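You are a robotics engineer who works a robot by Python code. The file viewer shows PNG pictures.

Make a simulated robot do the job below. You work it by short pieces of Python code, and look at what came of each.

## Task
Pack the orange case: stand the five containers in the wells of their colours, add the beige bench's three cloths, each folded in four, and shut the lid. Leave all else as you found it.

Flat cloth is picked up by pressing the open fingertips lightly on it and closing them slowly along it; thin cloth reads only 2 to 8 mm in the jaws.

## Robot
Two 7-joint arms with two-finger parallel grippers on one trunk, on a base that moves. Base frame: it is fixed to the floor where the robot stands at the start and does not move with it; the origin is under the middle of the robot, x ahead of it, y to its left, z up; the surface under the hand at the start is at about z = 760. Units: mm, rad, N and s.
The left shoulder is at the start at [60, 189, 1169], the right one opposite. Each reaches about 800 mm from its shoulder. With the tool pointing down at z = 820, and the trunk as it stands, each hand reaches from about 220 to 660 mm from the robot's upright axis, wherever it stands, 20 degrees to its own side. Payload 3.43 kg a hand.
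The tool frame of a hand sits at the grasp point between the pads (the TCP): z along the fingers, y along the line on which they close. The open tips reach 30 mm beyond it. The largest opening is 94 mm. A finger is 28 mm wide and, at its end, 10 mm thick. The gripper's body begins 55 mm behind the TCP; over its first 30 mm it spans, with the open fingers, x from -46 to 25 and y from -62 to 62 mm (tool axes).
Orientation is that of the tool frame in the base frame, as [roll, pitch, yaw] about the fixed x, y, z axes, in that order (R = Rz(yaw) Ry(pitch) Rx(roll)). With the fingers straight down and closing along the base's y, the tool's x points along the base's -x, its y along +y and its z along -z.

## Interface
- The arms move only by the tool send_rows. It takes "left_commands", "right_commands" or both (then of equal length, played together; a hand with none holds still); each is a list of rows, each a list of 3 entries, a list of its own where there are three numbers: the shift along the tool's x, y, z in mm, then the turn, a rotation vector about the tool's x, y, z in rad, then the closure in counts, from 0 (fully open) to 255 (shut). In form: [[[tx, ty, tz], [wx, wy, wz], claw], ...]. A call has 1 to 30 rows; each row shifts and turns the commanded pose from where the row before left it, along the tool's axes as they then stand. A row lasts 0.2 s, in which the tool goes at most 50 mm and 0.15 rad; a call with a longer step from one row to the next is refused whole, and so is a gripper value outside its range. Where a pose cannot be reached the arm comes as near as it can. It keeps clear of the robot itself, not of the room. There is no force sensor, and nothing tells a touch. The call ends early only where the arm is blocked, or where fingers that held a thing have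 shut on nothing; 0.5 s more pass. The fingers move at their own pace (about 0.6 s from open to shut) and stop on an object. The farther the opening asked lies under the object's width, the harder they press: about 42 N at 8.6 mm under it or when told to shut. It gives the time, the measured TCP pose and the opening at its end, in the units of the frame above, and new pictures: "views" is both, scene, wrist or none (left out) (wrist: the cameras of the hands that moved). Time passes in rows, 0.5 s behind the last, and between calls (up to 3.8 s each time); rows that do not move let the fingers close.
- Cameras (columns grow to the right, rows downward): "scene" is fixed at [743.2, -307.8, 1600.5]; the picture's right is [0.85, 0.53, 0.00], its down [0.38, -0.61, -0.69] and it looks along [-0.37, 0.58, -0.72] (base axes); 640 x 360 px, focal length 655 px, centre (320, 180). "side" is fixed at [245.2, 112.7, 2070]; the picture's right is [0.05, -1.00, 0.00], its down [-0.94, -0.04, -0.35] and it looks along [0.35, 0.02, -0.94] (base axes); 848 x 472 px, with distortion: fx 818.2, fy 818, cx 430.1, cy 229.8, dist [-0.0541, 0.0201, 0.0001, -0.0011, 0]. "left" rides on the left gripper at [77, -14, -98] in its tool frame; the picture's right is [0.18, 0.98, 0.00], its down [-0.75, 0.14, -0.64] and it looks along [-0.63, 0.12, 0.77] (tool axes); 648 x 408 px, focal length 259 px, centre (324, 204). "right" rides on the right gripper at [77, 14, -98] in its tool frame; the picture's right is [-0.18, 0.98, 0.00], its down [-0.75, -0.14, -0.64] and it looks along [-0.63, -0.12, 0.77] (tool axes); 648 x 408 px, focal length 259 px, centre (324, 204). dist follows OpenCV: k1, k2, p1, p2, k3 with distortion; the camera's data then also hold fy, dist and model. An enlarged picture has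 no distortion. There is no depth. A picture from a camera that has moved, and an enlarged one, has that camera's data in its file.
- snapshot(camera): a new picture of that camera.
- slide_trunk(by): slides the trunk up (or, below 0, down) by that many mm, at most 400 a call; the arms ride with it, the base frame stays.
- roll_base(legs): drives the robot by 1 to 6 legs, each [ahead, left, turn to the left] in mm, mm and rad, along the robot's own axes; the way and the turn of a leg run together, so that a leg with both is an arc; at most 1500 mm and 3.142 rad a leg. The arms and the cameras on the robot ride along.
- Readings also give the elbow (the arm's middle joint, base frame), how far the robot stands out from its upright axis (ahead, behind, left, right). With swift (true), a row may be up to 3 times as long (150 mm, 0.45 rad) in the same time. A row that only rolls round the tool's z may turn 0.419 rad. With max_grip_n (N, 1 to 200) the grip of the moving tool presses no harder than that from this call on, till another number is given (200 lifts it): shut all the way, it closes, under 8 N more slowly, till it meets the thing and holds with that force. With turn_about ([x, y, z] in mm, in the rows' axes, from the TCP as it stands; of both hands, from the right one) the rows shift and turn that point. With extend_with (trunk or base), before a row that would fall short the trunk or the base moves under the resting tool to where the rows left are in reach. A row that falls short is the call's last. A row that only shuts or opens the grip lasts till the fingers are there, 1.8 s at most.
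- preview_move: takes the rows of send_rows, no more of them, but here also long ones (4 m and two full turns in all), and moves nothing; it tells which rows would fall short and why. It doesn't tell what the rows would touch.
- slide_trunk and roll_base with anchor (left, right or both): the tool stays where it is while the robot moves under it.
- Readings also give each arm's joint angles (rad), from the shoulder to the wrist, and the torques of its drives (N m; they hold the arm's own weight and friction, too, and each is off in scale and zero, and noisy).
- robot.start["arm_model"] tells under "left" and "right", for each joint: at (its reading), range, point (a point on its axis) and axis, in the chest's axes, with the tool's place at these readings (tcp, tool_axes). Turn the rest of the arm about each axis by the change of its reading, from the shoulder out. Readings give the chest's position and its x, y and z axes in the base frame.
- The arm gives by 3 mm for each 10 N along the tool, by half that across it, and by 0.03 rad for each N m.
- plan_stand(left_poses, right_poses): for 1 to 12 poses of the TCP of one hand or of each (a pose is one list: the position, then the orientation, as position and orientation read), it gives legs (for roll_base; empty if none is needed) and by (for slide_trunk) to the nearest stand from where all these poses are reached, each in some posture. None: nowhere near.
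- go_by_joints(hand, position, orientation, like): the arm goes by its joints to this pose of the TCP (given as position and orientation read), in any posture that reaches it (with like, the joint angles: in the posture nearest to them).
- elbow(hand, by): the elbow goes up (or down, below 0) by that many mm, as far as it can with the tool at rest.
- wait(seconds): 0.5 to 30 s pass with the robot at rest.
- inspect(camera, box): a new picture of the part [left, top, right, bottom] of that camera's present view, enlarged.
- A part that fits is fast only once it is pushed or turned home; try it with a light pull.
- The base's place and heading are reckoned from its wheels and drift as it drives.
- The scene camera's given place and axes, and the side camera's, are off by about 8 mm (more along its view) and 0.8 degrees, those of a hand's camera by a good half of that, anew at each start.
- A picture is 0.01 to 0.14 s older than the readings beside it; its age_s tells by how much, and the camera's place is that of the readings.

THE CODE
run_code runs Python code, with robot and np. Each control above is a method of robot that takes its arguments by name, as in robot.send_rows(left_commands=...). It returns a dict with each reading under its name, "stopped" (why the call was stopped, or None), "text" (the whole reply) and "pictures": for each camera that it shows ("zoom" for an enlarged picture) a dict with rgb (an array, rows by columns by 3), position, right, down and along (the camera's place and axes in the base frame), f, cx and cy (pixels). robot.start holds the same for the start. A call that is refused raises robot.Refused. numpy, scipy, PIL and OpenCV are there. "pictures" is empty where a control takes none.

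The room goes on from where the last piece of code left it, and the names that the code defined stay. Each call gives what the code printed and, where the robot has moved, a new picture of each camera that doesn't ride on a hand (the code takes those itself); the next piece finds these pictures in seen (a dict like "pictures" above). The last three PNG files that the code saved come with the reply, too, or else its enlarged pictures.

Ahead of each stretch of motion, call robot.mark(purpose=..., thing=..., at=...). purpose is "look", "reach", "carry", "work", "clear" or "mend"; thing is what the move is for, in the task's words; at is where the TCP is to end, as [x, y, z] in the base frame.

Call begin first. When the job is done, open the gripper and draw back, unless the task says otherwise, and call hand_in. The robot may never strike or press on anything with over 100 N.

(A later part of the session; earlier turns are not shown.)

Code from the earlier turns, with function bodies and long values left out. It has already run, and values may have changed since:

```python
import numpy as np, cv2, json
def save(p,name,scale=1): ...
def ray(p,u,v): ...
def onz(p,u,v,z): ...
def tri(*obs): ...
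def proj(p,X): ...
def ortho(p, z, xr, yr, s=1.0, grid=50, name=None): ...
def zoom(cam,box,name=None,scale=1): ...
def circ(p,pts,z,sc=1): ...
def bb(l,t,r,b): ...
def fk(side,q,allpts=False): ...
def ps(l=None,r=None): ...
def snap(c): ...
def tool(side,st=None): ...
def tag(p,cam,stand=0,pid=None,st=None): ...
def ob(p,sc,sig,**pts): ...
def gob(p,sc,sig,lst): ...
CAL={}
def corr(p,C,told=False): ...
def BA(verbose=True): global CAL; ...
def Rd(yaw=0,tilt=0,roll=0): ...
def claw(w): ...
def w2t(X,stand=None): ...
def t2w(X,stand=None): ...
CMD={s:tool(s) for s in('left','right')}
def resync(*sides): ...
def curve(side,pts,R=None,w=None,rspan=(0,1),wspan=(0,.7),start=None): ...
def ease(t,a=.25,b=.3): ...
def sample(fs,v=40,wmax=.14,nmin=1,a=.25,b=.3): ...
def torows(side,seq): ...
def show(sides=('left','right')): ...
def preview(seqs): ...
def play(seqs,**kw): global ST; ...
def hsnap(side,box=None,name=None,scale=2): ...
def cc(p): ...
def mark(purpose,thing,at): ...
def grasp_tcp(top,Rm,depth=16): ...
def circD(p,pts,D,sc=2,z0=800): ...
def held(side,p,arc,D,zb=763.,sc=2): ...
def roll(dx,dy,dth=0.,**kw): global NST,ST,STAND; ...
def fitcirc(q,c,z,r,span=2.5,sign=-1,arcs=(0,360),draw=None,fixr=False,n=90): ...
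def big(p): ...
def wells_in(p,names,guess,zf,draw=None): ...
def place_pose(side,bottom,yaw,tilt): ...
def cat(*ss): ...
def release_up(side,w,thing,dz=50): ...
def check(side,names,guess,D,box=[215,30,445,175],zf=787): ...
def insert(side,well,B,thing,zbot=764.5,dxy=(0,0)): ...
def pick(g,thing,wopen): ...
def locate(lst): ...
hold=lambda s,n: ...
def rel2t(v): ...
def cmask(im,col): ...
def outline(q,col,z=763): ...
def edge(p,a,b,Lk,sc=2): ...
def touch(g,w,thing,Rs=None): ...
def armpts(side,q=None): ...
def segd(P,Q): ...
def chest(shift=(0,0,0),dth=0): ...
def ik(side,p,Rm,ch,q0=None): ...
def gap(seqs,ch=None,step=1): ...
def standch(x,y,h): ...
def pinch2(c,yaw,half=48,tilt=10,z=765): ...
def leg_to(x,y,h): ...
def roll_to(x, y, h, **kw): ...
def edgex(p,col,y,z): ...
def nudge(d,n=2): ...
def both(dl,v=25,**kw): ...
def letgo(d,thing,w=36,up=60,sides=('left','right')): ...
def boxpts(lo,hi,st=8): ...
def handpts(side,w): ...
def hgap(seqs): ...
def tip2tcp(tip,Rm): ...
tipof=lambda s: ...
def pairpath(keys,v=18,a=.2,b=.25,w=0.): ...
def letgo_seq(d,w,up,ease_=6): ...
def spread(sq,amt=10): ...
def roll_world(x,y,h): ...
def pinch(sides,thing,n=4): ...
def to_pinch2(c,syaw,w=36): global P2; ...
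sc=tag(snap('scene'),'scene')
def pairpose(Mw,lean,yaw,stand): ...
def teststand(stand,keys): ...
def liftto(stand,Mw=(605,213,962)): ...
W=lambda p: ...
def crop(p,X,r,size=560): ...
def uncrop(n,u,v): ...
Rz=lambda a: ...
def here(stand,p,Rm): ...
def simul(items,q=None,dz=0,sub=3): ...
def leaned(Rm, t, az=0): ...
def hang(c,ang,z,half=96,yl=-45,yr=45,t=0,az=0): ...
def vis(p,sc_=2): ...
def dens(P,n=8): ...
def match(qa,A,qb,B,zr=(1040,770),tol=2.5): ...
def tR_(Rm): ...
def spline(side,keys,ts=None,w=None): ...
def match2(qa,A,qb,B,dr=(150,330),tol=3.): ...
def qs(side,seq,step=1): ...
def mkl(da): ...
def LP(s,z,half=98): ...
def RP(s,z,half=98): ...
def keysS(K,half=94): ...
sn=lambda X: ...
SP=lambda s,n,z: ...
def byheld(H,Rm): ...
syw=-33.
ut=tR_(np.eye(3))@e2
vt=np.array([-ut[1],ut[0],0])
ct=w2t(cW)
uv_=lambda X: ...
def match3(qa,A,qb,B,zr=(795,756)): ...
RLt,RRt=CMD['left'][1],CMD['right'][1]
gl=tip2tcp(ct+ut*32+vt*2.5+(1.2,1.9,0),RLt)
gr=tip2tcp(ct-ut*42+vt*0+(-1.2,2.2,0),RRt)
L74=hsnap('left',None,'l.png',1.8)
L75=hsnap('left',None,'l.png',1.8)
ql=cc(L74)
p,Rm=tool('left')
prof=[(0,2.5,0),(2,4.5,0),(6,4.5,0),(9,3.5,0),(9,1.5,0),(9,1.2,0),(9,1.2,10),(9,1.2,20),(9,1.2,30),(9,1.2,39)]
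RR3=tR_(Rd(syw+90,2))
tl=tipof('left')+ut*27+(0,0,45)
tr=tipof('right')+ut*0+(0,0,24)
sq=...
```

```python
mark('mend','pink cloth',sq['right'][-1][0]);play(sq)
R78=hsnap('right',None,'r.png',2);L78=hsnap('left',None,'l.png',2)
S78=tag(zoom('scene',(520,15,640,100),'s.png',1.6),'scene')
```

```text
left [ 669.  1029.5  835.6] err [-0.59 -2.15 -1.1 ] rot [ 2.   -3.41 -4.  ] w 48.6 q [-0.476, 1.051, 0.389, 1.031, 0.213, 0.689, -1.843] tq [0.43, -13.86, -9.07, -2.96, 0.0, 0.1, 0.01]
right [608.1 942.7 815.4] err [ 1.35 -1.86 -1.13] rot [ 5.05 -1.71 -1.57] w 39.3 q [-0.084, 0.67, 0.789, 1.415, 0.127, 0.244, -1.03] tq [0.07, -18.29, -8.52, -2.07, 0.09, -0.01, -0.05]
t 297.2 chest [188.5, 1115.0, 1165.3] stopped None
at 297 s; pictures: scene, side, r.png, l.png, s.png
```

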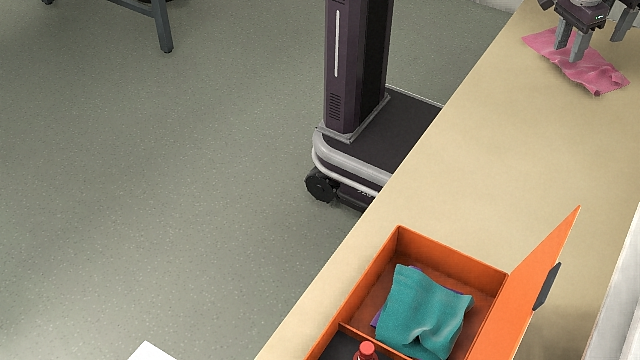

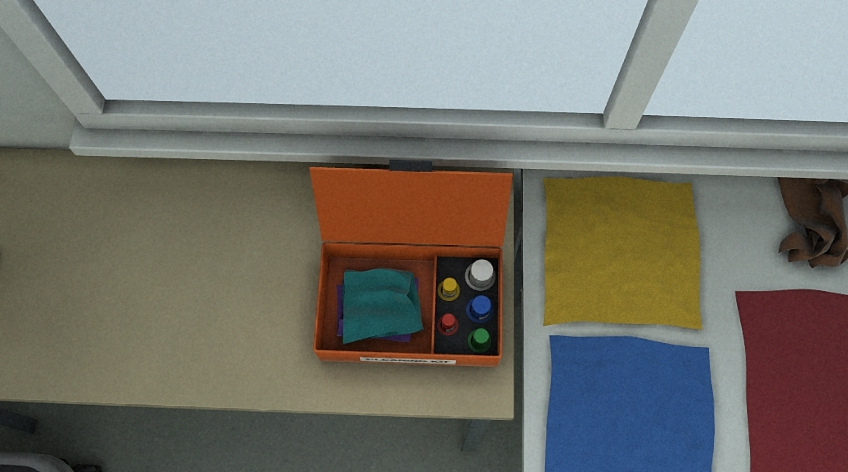

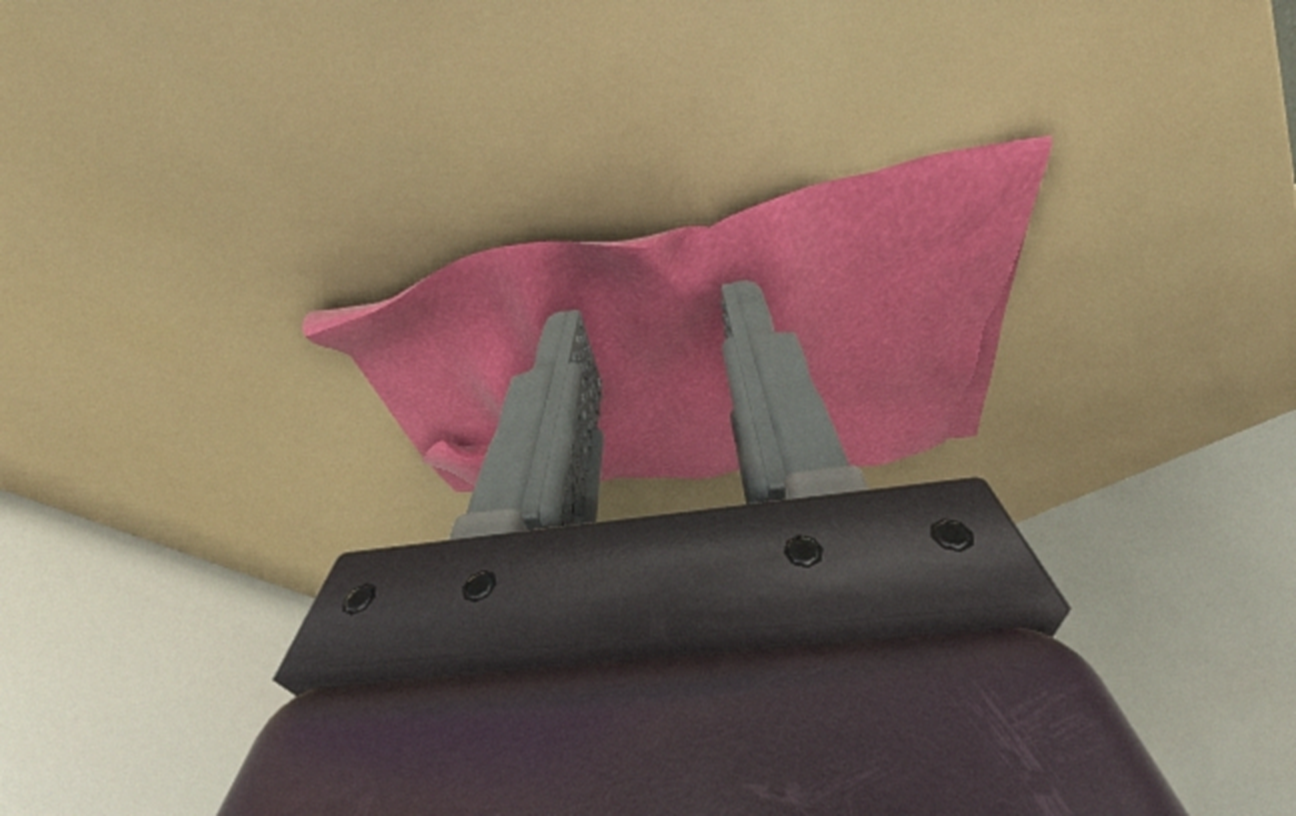

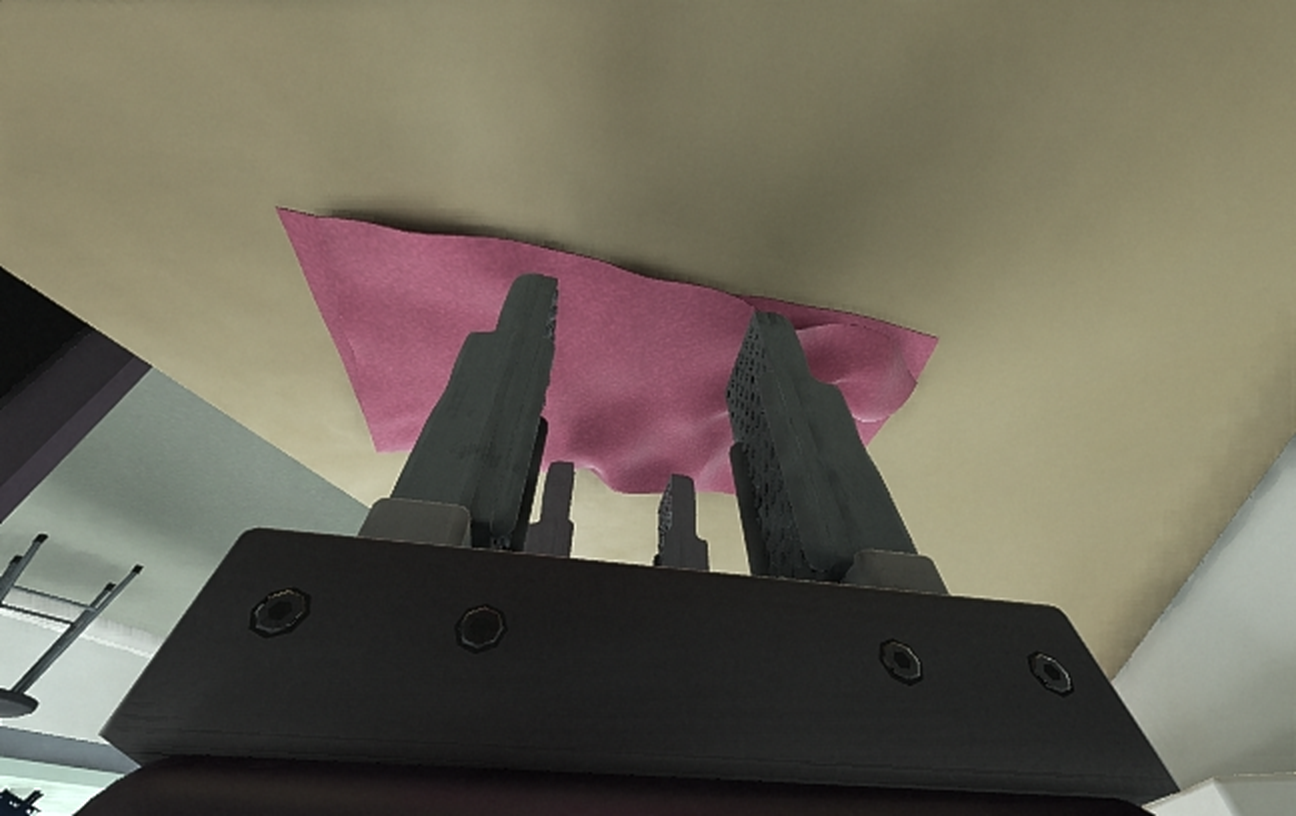

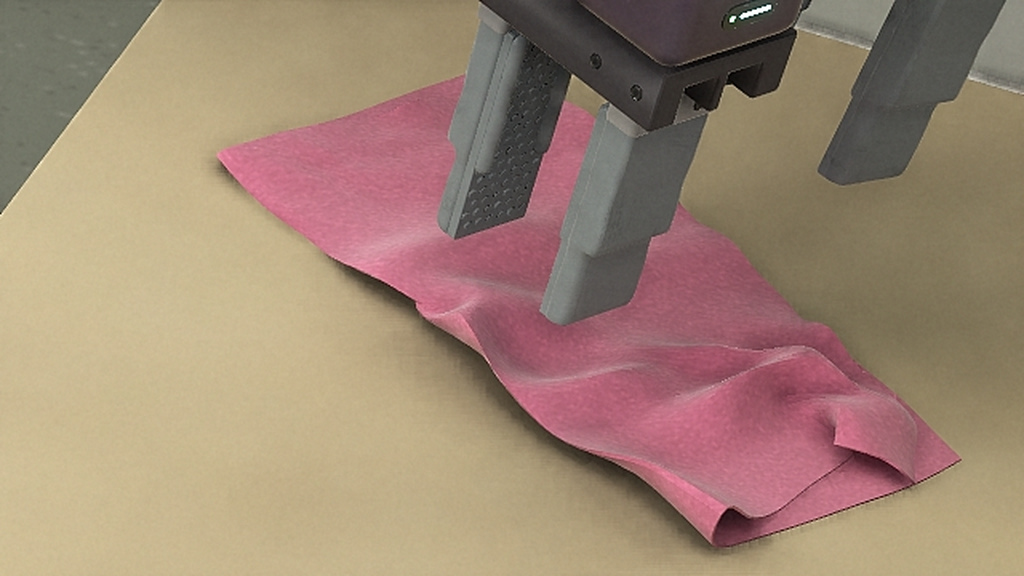

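```python
ql,qr=cc(L78),cc(R78)
for nm,a,b in[('k3',(276,207),(977,434)),('crease near',(376,451),(1053,136)),('k4',(938,338),(460,490))]:
    X,e=tri((ql,a[0]/2,a[1]/2),(qr,b[0]/2,b[1]/2));print(nm,uv_(X),e)
print('crease far',uv_(onz(qr,306/2,318/2,762)))
for z in(760,768): print('crease z',z,[uv_(onz(qr,u/2,v/2,z))[:2].tolist() for u,v in[(800,190),(750,208),(710,226),(680,228),(640,237),(580,241),(530,243),(470,256),(400,292)]])
match3(qr,np.array([(750,208),(710,228),(668,238),(640,247),(600,244),(560,241),(510,246)])/2,ql,np.array([(376,451),(410,450),(545,466),(590,466),(610,489),(640,493),(735,493),(800,495)])/2)
print('open edge',[uv_(onz(ql,u/2,v/2,762))[:2].tolist() for u,v in[(400,230),(500,238),(570,254),(640,275),(700,288),(745,298)]])
p,Rm=tool('right');print('right tip',uv_(p+30*Rm[:,2]))
```

```text
k3 [ 41.5 122.6 758.1] [0.9, 0.9]
crease near [-80.1 114.3 761.4] [0.2, 0.2]
k4 [  34.1 -109.8  759.3] [0.4, 0.4]
crease far [ -66.5 -119.2  762. ]
crease z 760 [[-77.7, 47.4], [-75.1, 32.7], [-71.9, 20.4], [-73.0, 11.2], [-72.5, -1.4], [-74.7, -20.0], [-77.0, -35.5], [-76.4, -55.7], [-68.7, -83.9]]
crease z 768 [[-80.9, 45.6], [-78.5, 31.7], [-75.4, 20.0], [-76.4, 11.3], [-75.9, -0.6], [-78.1, -18.3], [-80.2, -33.0], [-79.7, -52.1], [-72.4, -78.9]]
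[-75.8  32.5 761.5] 0.5
[-72.1  20.2 762. ] 0.3
[-72.6   7.3 764.8] 0.1
[-74.5  -0.9 771.5] 0.3
[-76.9 -12.4 770. ] 0.3
[-78.9 -24.3 767.2] 0.9
[-79.4 -40.1 765.2] 0.0
open edge [[43.5, 82.5], [46.7, 51.3], [45.1, 28.9], [41.6, 5.1], [40.4, -16.0], [39.4, -32.4]]
right tip [-50.5   0.1 785.4]
at 297 s; pictures: none, as the robot has not moved
```

```python
RR4=tR_(Rd(syw+90+2,1));gr2=tip2tcp(ct-ut*63-vt*5+(-1.3,1.9,0),RR4);gr2[2]=789.7
sq=sample({'right':curve('right',[gr2+ut*7+(0,0,12),gr2+ut*.5+(0,0,4)],RR4,38)},v=7,b=.4)
sq['right']+=[(gr2+(0,0,dz),RR4,38) for dz in(2,.7,0)];hgap(sq)
mark('mend','pink cloth',gr2);play(sq)
R79=hsnap('right',(200,80,460,220),'r.png',1.9)
S79=tag(zoom('scene',(520,15,640,100),'s.png',1.6),'scene')
```

```text
hand gap 27 29 30 33 35 36 37 37 37
case gap 557 554 551 547 545 544 543 543 543
right [605.4 929.9 791.4] err [ 1.44 -2.12  1.7 ] rot [ 4.52 -5.   -6.57] w 36.0 q [-0.056, 0.77, 0.747, 1.403, 0.093, 0.206, -1.056] tq [0.23, -15.56, -6.89, -1.25, -0.02, 0.0, 0.02]
t 299.4 chest [188.0, 1115.4, 1165.4] stopped None
at 299 s; pictures: scene, side, r.png, s.png
```

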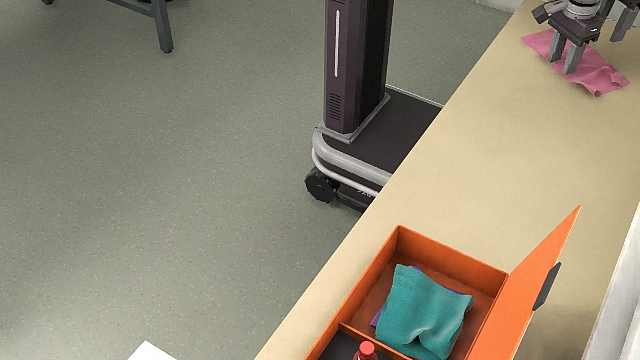

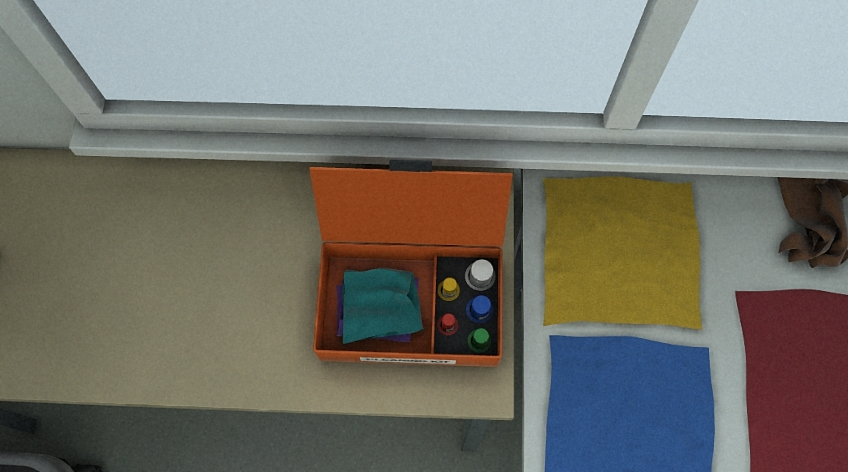

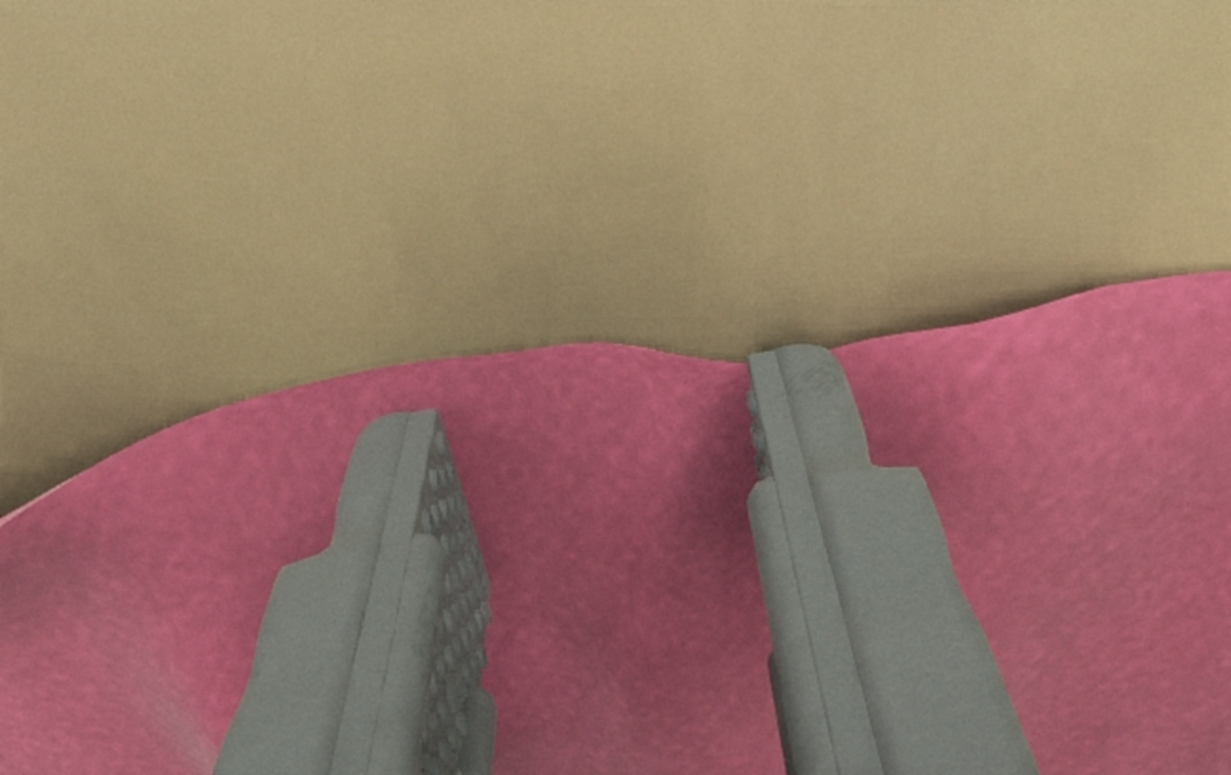

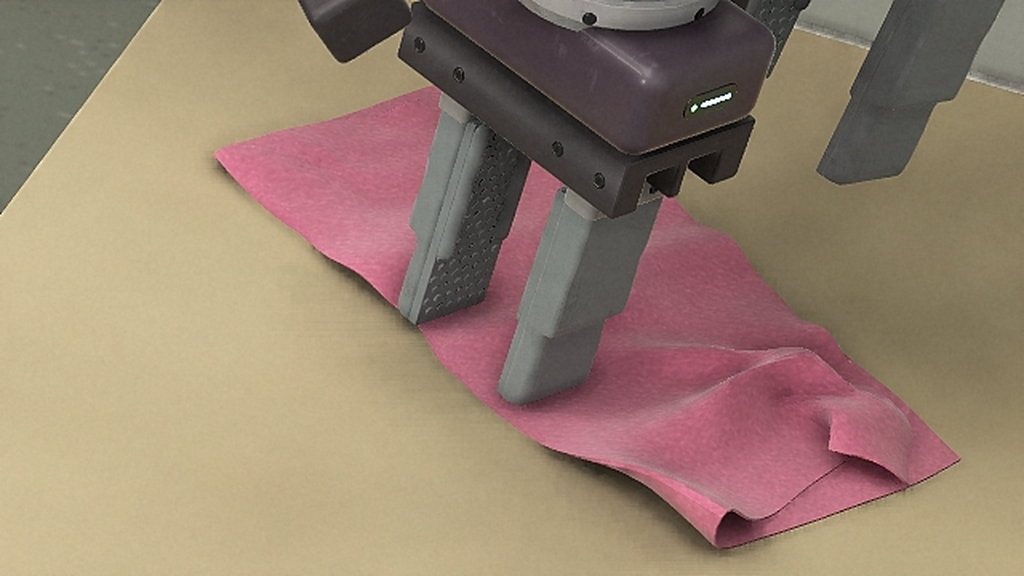

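```python
pinch(['right'],'pink cloth')
R80=hsnap('right',(200,80,460,220),'r.png',1.9);L80=hsnap('left',None,'l.png',1.8)
S80=tag(zoom('scene',(520,15,640,100),'s.png',1.6),'scene')
```

```text
right [605.9 930.3 791.4] err [ 1.94 -1.72  1.7 ] rot [ 3.83 -0.67 -4.51] w 1.8 q [-0.058, 0.773, 0.744, 1.4, 0.086, 0.215, -1.049] tq [-0.26, -15.65, -7.21, -1.42, 0.03, -0.12, 0.04]
t 301.2 chest [188.0, 1115.2, 1165.4] stopped None
at 301 s; pictures: scene, side, r.png, l.png, s.png
```

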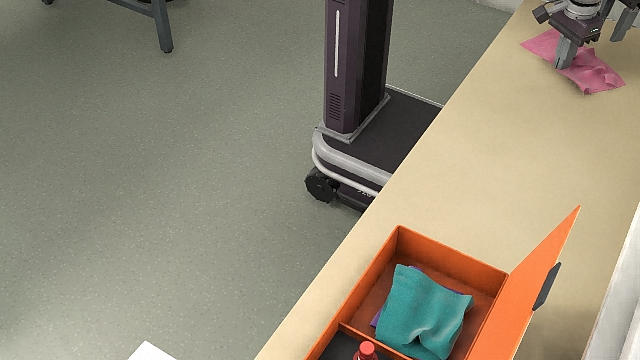

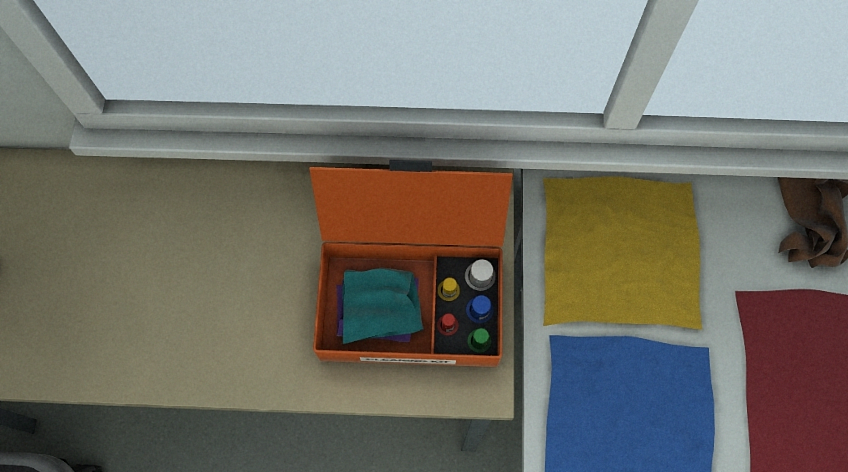

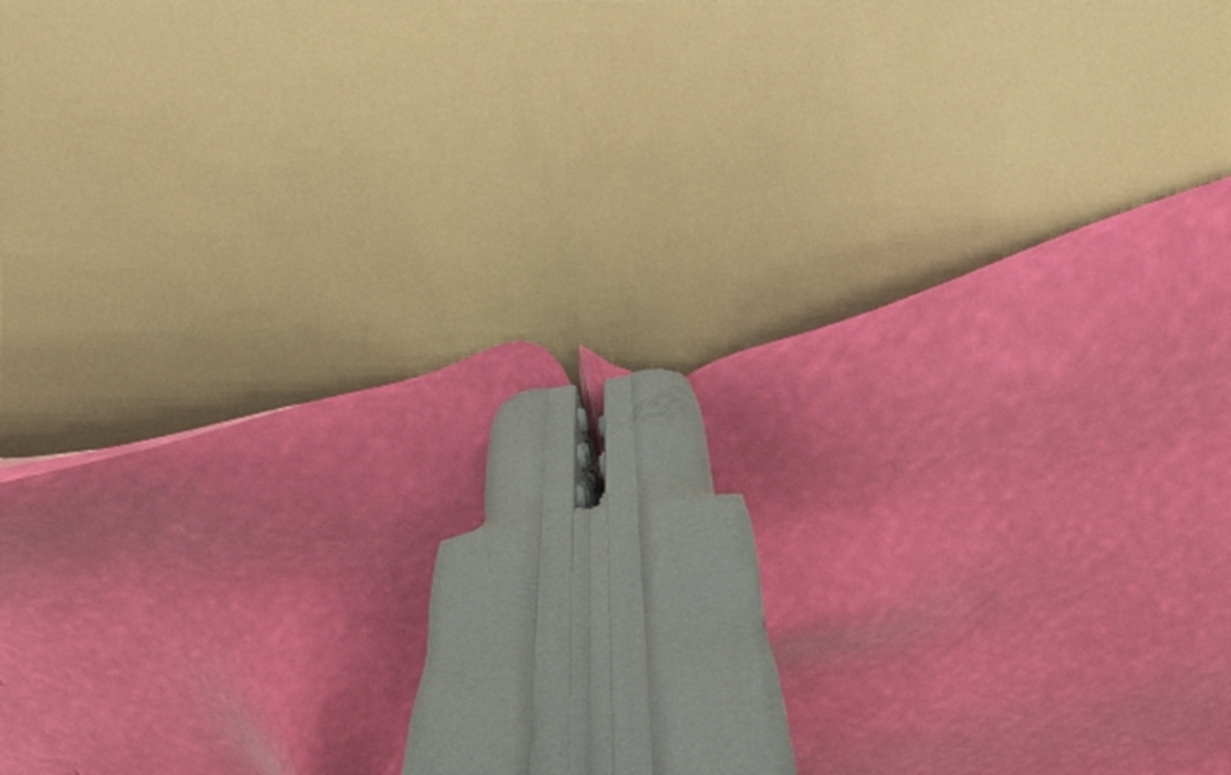

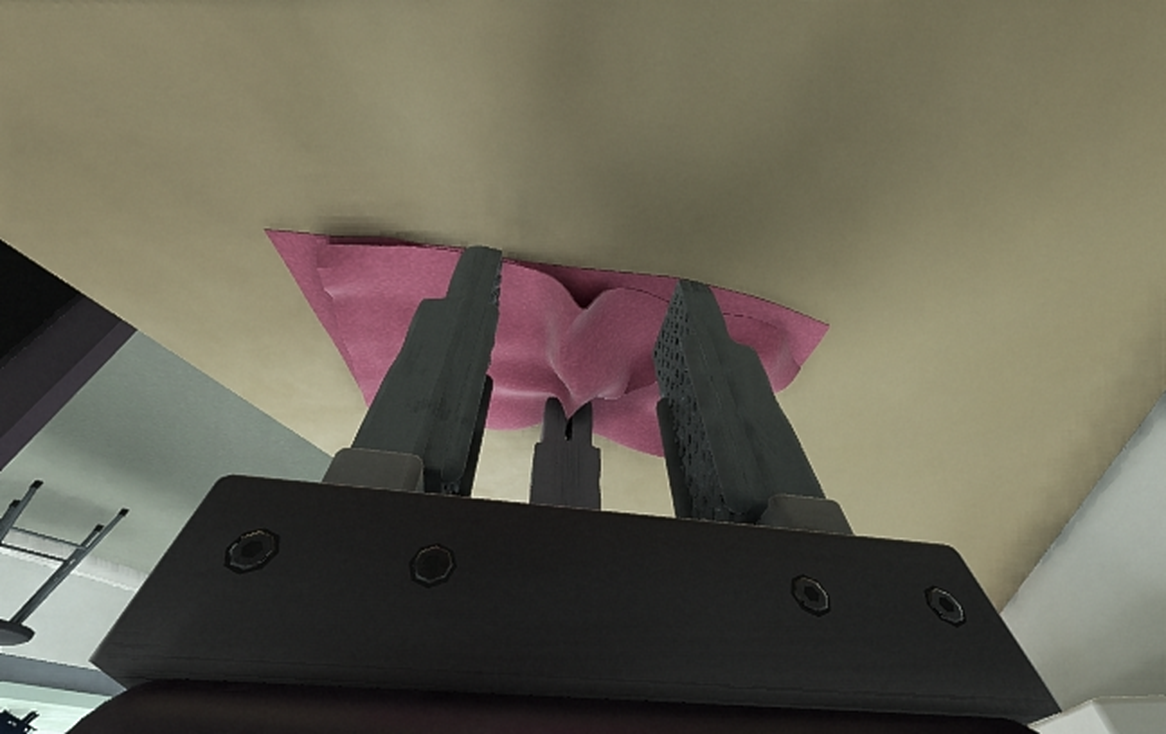

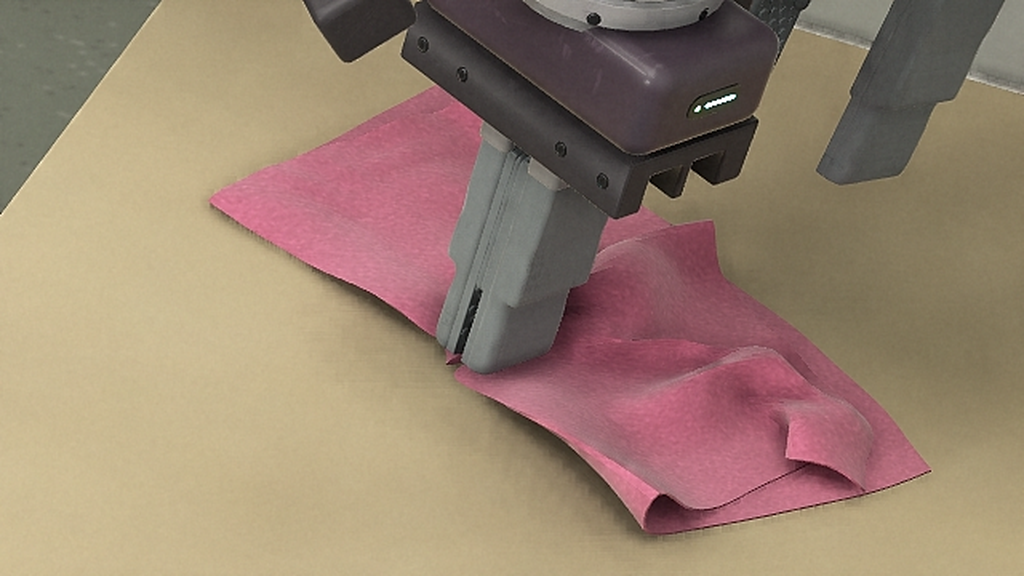

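```python
RR5=tR_(Rd(syw+90+1,9));t5=tipof('right')+ut*3+(0,0,47)
sq=sample({'right':curve('right',[tip2tcp(t5,RR5)],RR5,0.)},v=10);hgap(sq);gap(sq,step=3)
mark('work','pink cloth',sq['right'][-1][0]);play(sq)
R81=hsnap('right',None,'r.png',1.7);L81=hsnap('left',(150,90,500,290),'l.png',2)
S81=tag(zoom('scene',(520,10,640,95),'s.png',1.6),'scene')
```

```text
hand gap 38 41 43 44 45 46
case gap 542 541 539 538 537 537
arm gap 143 155 160 q [-0.47, 1.05, 0.39, 1.03, 0.22, 0.7, -1.85] [0.0, 0.46, 1.03, 1.34, 0.53, 0.26, -1.52]
right [604.  928.9 836.4] err [ 0.67 -2.14  0.06] rot [ 4.26 -2.5  -1.02] w 1.8 q [0.012, 0.48, 0.988, 1.377, 0.588, 0.25, -1.59] tq [0.19, -15.66, -9.32, -1.91, -0.02, 0.05, 0.04]
t 302.8 chest [188.3, 1114.9, 1165.3] stopped None
at 303 s; pictures: scene, side, r.png, l.png, s.png
```

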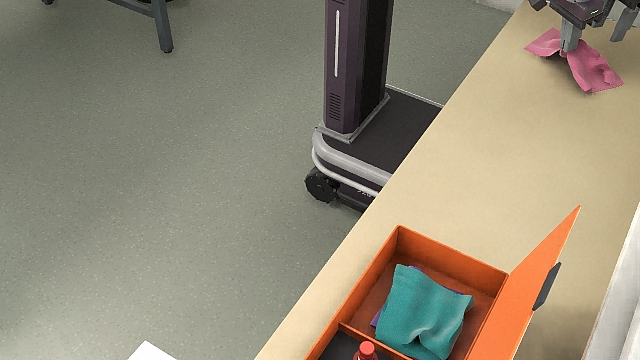

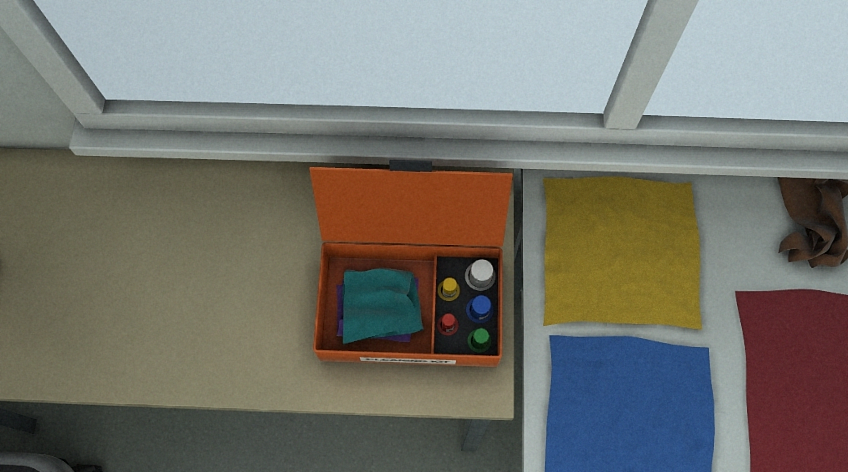

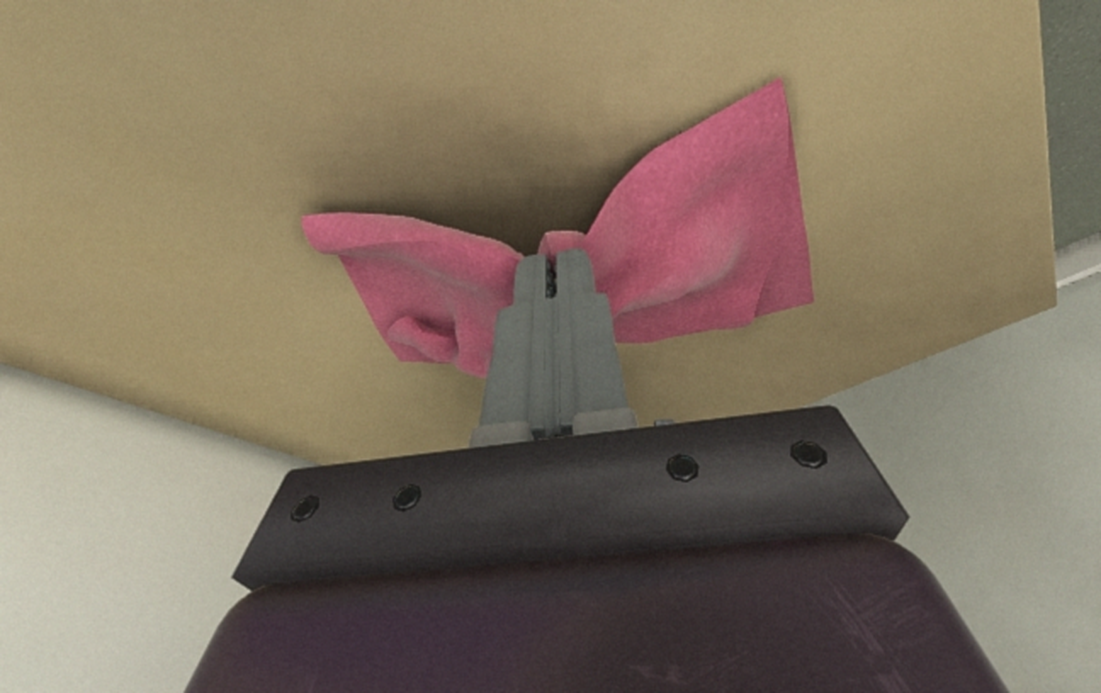

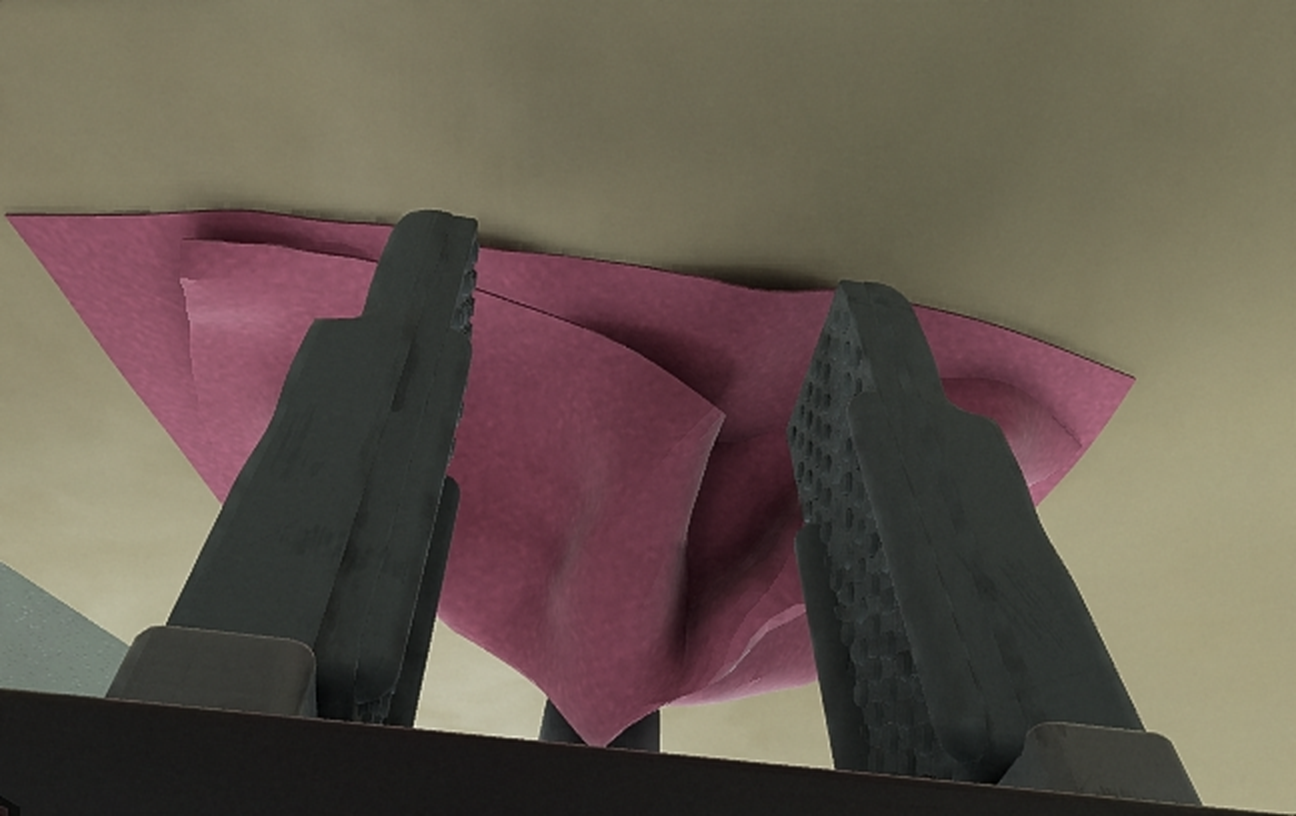

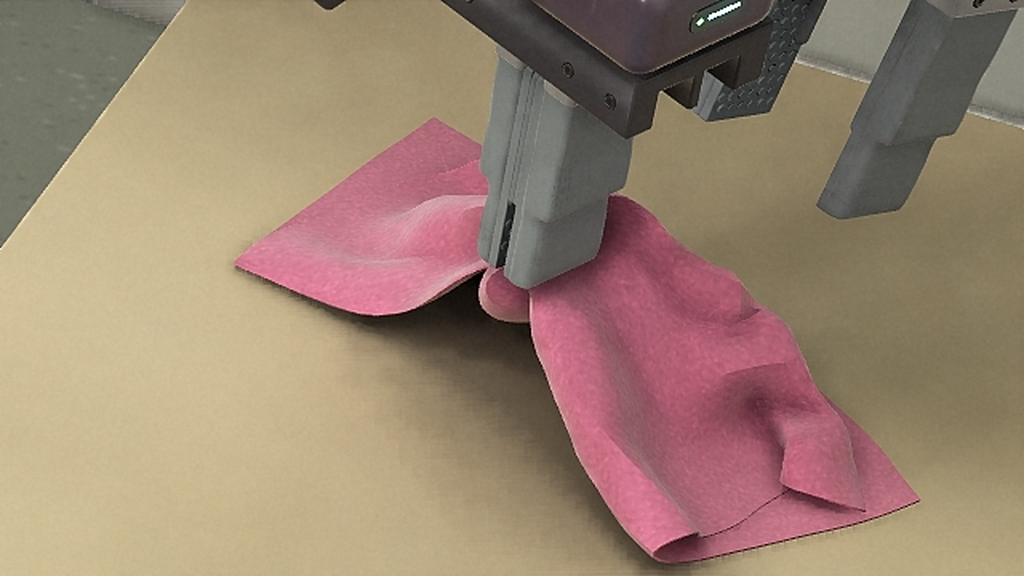

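```python
ql,qr=cc(L81),cc(R81);qsn=W(S81)
wt=lambda X:uv_(w2t(X))
print('k3',uv_(onz(ql,6/2,214/2,759)),uv_(onz(qr,814/1.7,301/1.7,759)),'k4',uv_(onz(ql,1135/2,378/2,759)),uv_(onz(qr,400/1.7,361/1.7,759)))
print('k2',uv_(tri((ql,183/2,239/2),(qr,750/1.7,324/1.7))[0]))
print('lower edge',[uv_(onz(ql,u/2,v/2,760))[:2].tolist() for u,v in[(200,210),(300,216),(390,226),(480,248),(560,254),(640,265),(700,277),(760,289),(835,292),(915,304),(1000,326)]])
print('top edge at z 764',[uv_(onz(ql,u/2,v/2,764))[:2].tolist() for u,v in[(280,247),(377,261),(480,288),(570,320),(945,380),(990,380),(740,443),(785,432)]])
X,e=tri((W(L81),724/2,415/2),(qsn,741/1.6,280/1.6));print('apex',wt(X),e)
o,d=ray(ql,724/2,415/2)
for z in(770,780,790):print(z,uv_(o+d*(z-o[2])/d[2]),proj(qsn,t2w(o+d*(z-o[2])/d[2]))*1.6)
print('tips',uv_(tipof('left')),uv_(tipof('right')))
S82=tag(zoom('scene',(580,25,630,75),'s.png',1.6),'scene')
```

```text
k3 [ 17.5 120.  759. ] [ 15.1 120.5 759. ] k4 [  19.9 -108.4  759. ] [  19.6 -109.5  759. ]
k2 [ 21.2  86.9 763.5]
lower edge [[26.1, 83.3], [28.3, 65.1], [29.2, 48.6], [27.5, 31.8], [29.0, 16.6], [29.4, 1.1], [28.8, -10.8], [28.2, -23.1], [30.3, -37.7], [30.5, -54.3], [28.5, -73.2]]
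top edge at z 764 [[23.5, 68.1], [23.8, 50.3], [21.1, 30.9], [16.6, 12.9], [15.7, -66.1], [17.5, -75.3], [-11.2, -29.0], [-5.8, -37.9]]
apex [ 16.  -19.3 783. ] [1.5, 1.5]
770 [  2.5 -21.7 770. ] [[695.29 326.37]]
780 [ 12.1 -18.9 780. ] [[723.08 287.92]]
790 [ 21.7 -16.2 790. ] [[750.97 249.32]]
tips [ 52.2   2.6 807. ] [-59.2  -2.8 806.7]
at 303 s; pictures: s.png
```

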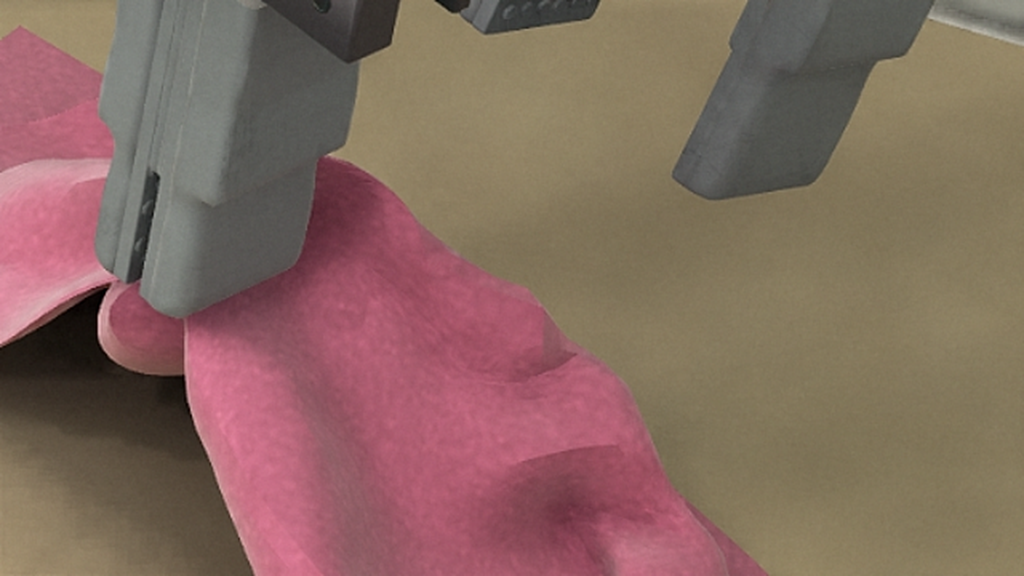

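```python
RL3=tR_(Rd(syw-90,.5));gl3=tip2tcp(ct+ut*33.5-vt*4+(.7,2.1,0),RL3);gl3[2]=788.4
sq=sample({'left':curve('left',[gl3+ut*10+(0,0,16),gl3+ut*5+(0,0,7.5),gl3+(0,0,5)],RL3,36,rspan=(0,.6))},v=10,b=.45)
sq['left']+=[(gl3+(0,0,dz),RL3,36) for dz in(2.5,.8,0)];hgap(sq);gap(sq,step=3);preview(sq)
mark('mend','pink cloth',gl3);play(sq)
L83=hsnap('left',(230,95,440,225),'l.png',2)
S83=tag(zoom('scene',(560,15,640,85),'s.png',1.6),'scene')
```

```text
hand gap 44 39 33 28 24 20 18 18 19 19
case gap 537 537 537 537 537 537 537 537 537 537
arm gap 156 132 122 122 q [-0.57, 1.2, 0.36, 0.92, 0.01, 0.65, -1.6] [0.0, 0.49, 0.97, 1.39, 0.57, 0.25, -1.56]
10 rows: every row is in reach
left [ 661.5 1009.2  790.1] err [-0.84 -2.31  1.7 ] rot [-2.78  0.06 -5.21] w 33.9 q [-0.571, 1.203, 0.358, 0.929, 0.016, 0.649, -1.597] tq [0.04, -11.57, -6.45, -1.62, 0.07, 0.04, -0.07]
t 305.5 chest [187.4, 1114.9, 1165.5] stopped None
at 306 s; pictures: scene, side, l.png, s.png
```

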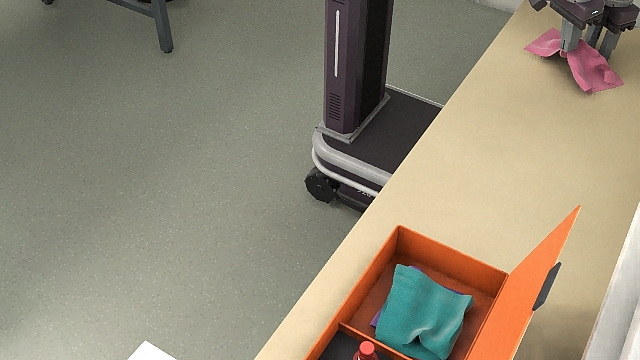

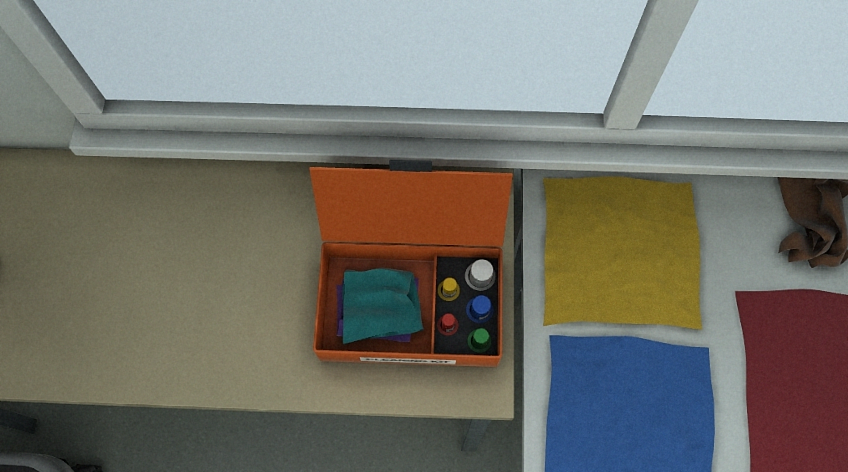

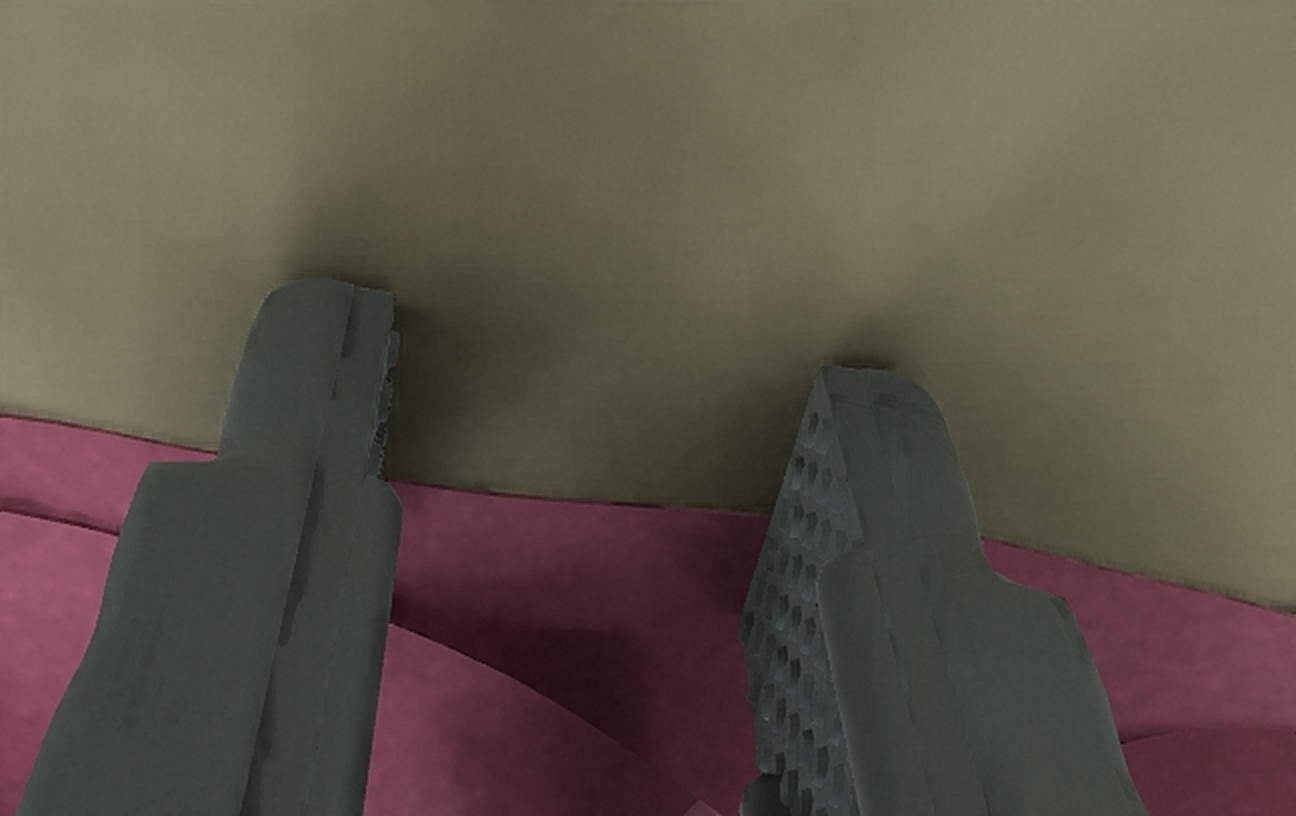

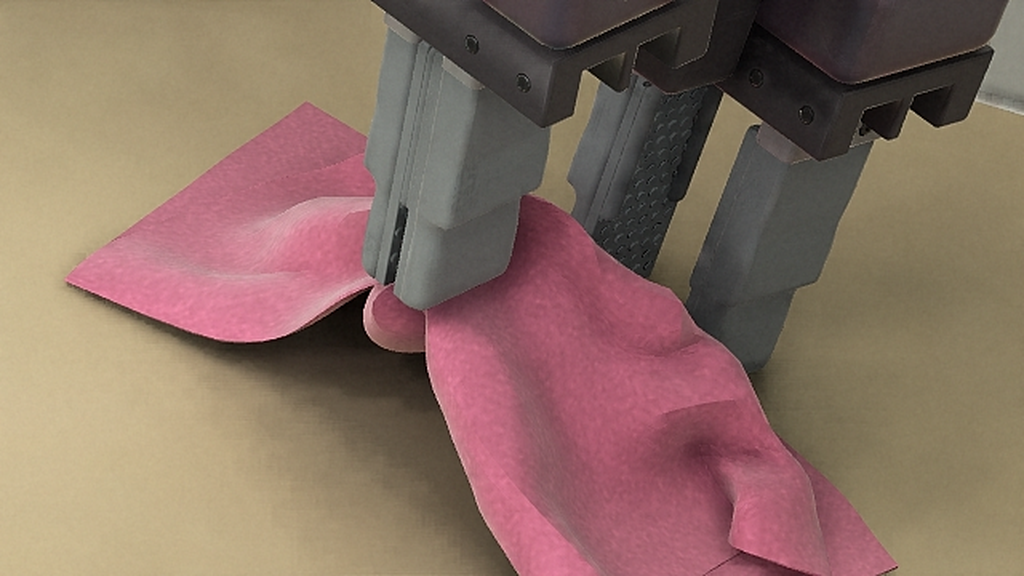

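```python
print({k:np.round(v,3) for k,v in CAL.items() if k.startswith('st_')})
print([k for k in CAL if not k.startswith('st_')])
show()
```

```text
{'st_1': array([-6.33, -9.6 ,  0.01]), 'st_2': array([-3.56, -5.62,  0.02]), 'st_5': array([ 3.1 , -7.47,  0.02]), 'st_6': array([ -5.11, -11.98,   0.04]), 'st_7': array([ 4.99, -5.61,  0.04]), 'st_8': array([-17.65,  -6.19,   0.03]), 'st_9': array([ 6.53, -8.61,  0.04]), 'st_10': array([-31.98, -18.66,   0.05])}
['cam_scene', 'cam_side', 'cam_left', 'cam_right', 'g_tip', 'g_s1', 'g_s2', 'zb', 'pid_L0', 'pid_R0', 'pid_l9.0', 'pid_r9.0', 'pid_r20.6', 'pid_l20.6', 'pid_l91.5', 'pid_r91.5', 'pid_r85.9', 'pid_l85.9', 'X_pFL', 'X_tFR', 'X_tFL', 'X_blue', 'X_white', 'X_red', 'X_yellow', 'X_k1', 'X_bFL', 'X_k3', 'X_k4', 'X_pFR', 'X_lidHL', 'X_divF', 'X_pNL', 'X_pNR', 'X_tNR', 'X_lidTL', 'X_labL', 'X_lidTR', 'X_bNR', 'X_yNL', 'X_blFL', 'X_lidHR', 'X_tNL', 'X_wRed', 'X_wWhite', 'X_wBlue', 'X_wGreen', 'X_wYellow']
left [ 661.5 1009.2  790.1] err [-0.84 -2.31  1.7 ] rot [-2.78  0.06 -5.21] w 33.9 q [-0.571, 1.203, 0.358, 0.929, 0.016, 0.649, -1.597] tq [0.04, -11.57, -6.45, -1.62, 0.07, 0.04, -0.07]
right [604.3 929.  836.1] err [ 0.97 -2.04 -0.24] rot [ 4.26 -2.5  -1.02] w 1.8 q [0.012, 0.487, 0.981, 1.375, 0.583, 0.251, -1.583] tq [0.13, -16.81, -9.08, -1.98, 0.08, 0.0, -0.01]
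t 305.5 chest [187.4, 1114.9, 1165.5] stopped None
at 306 s; pictures: none, as the robot has not moved
```

```python
pl=hsnap('left',name='l.png');pr=hsnap('right',name='r.png')
uvp=proj(sc if 'position' in sc else sc,[605,980,763]) if False else None
z=zoom('scene',[330,0,640,175],'s.png',1)
```

```text
at 306 s; pictures: l.png, r.png, s.png
```

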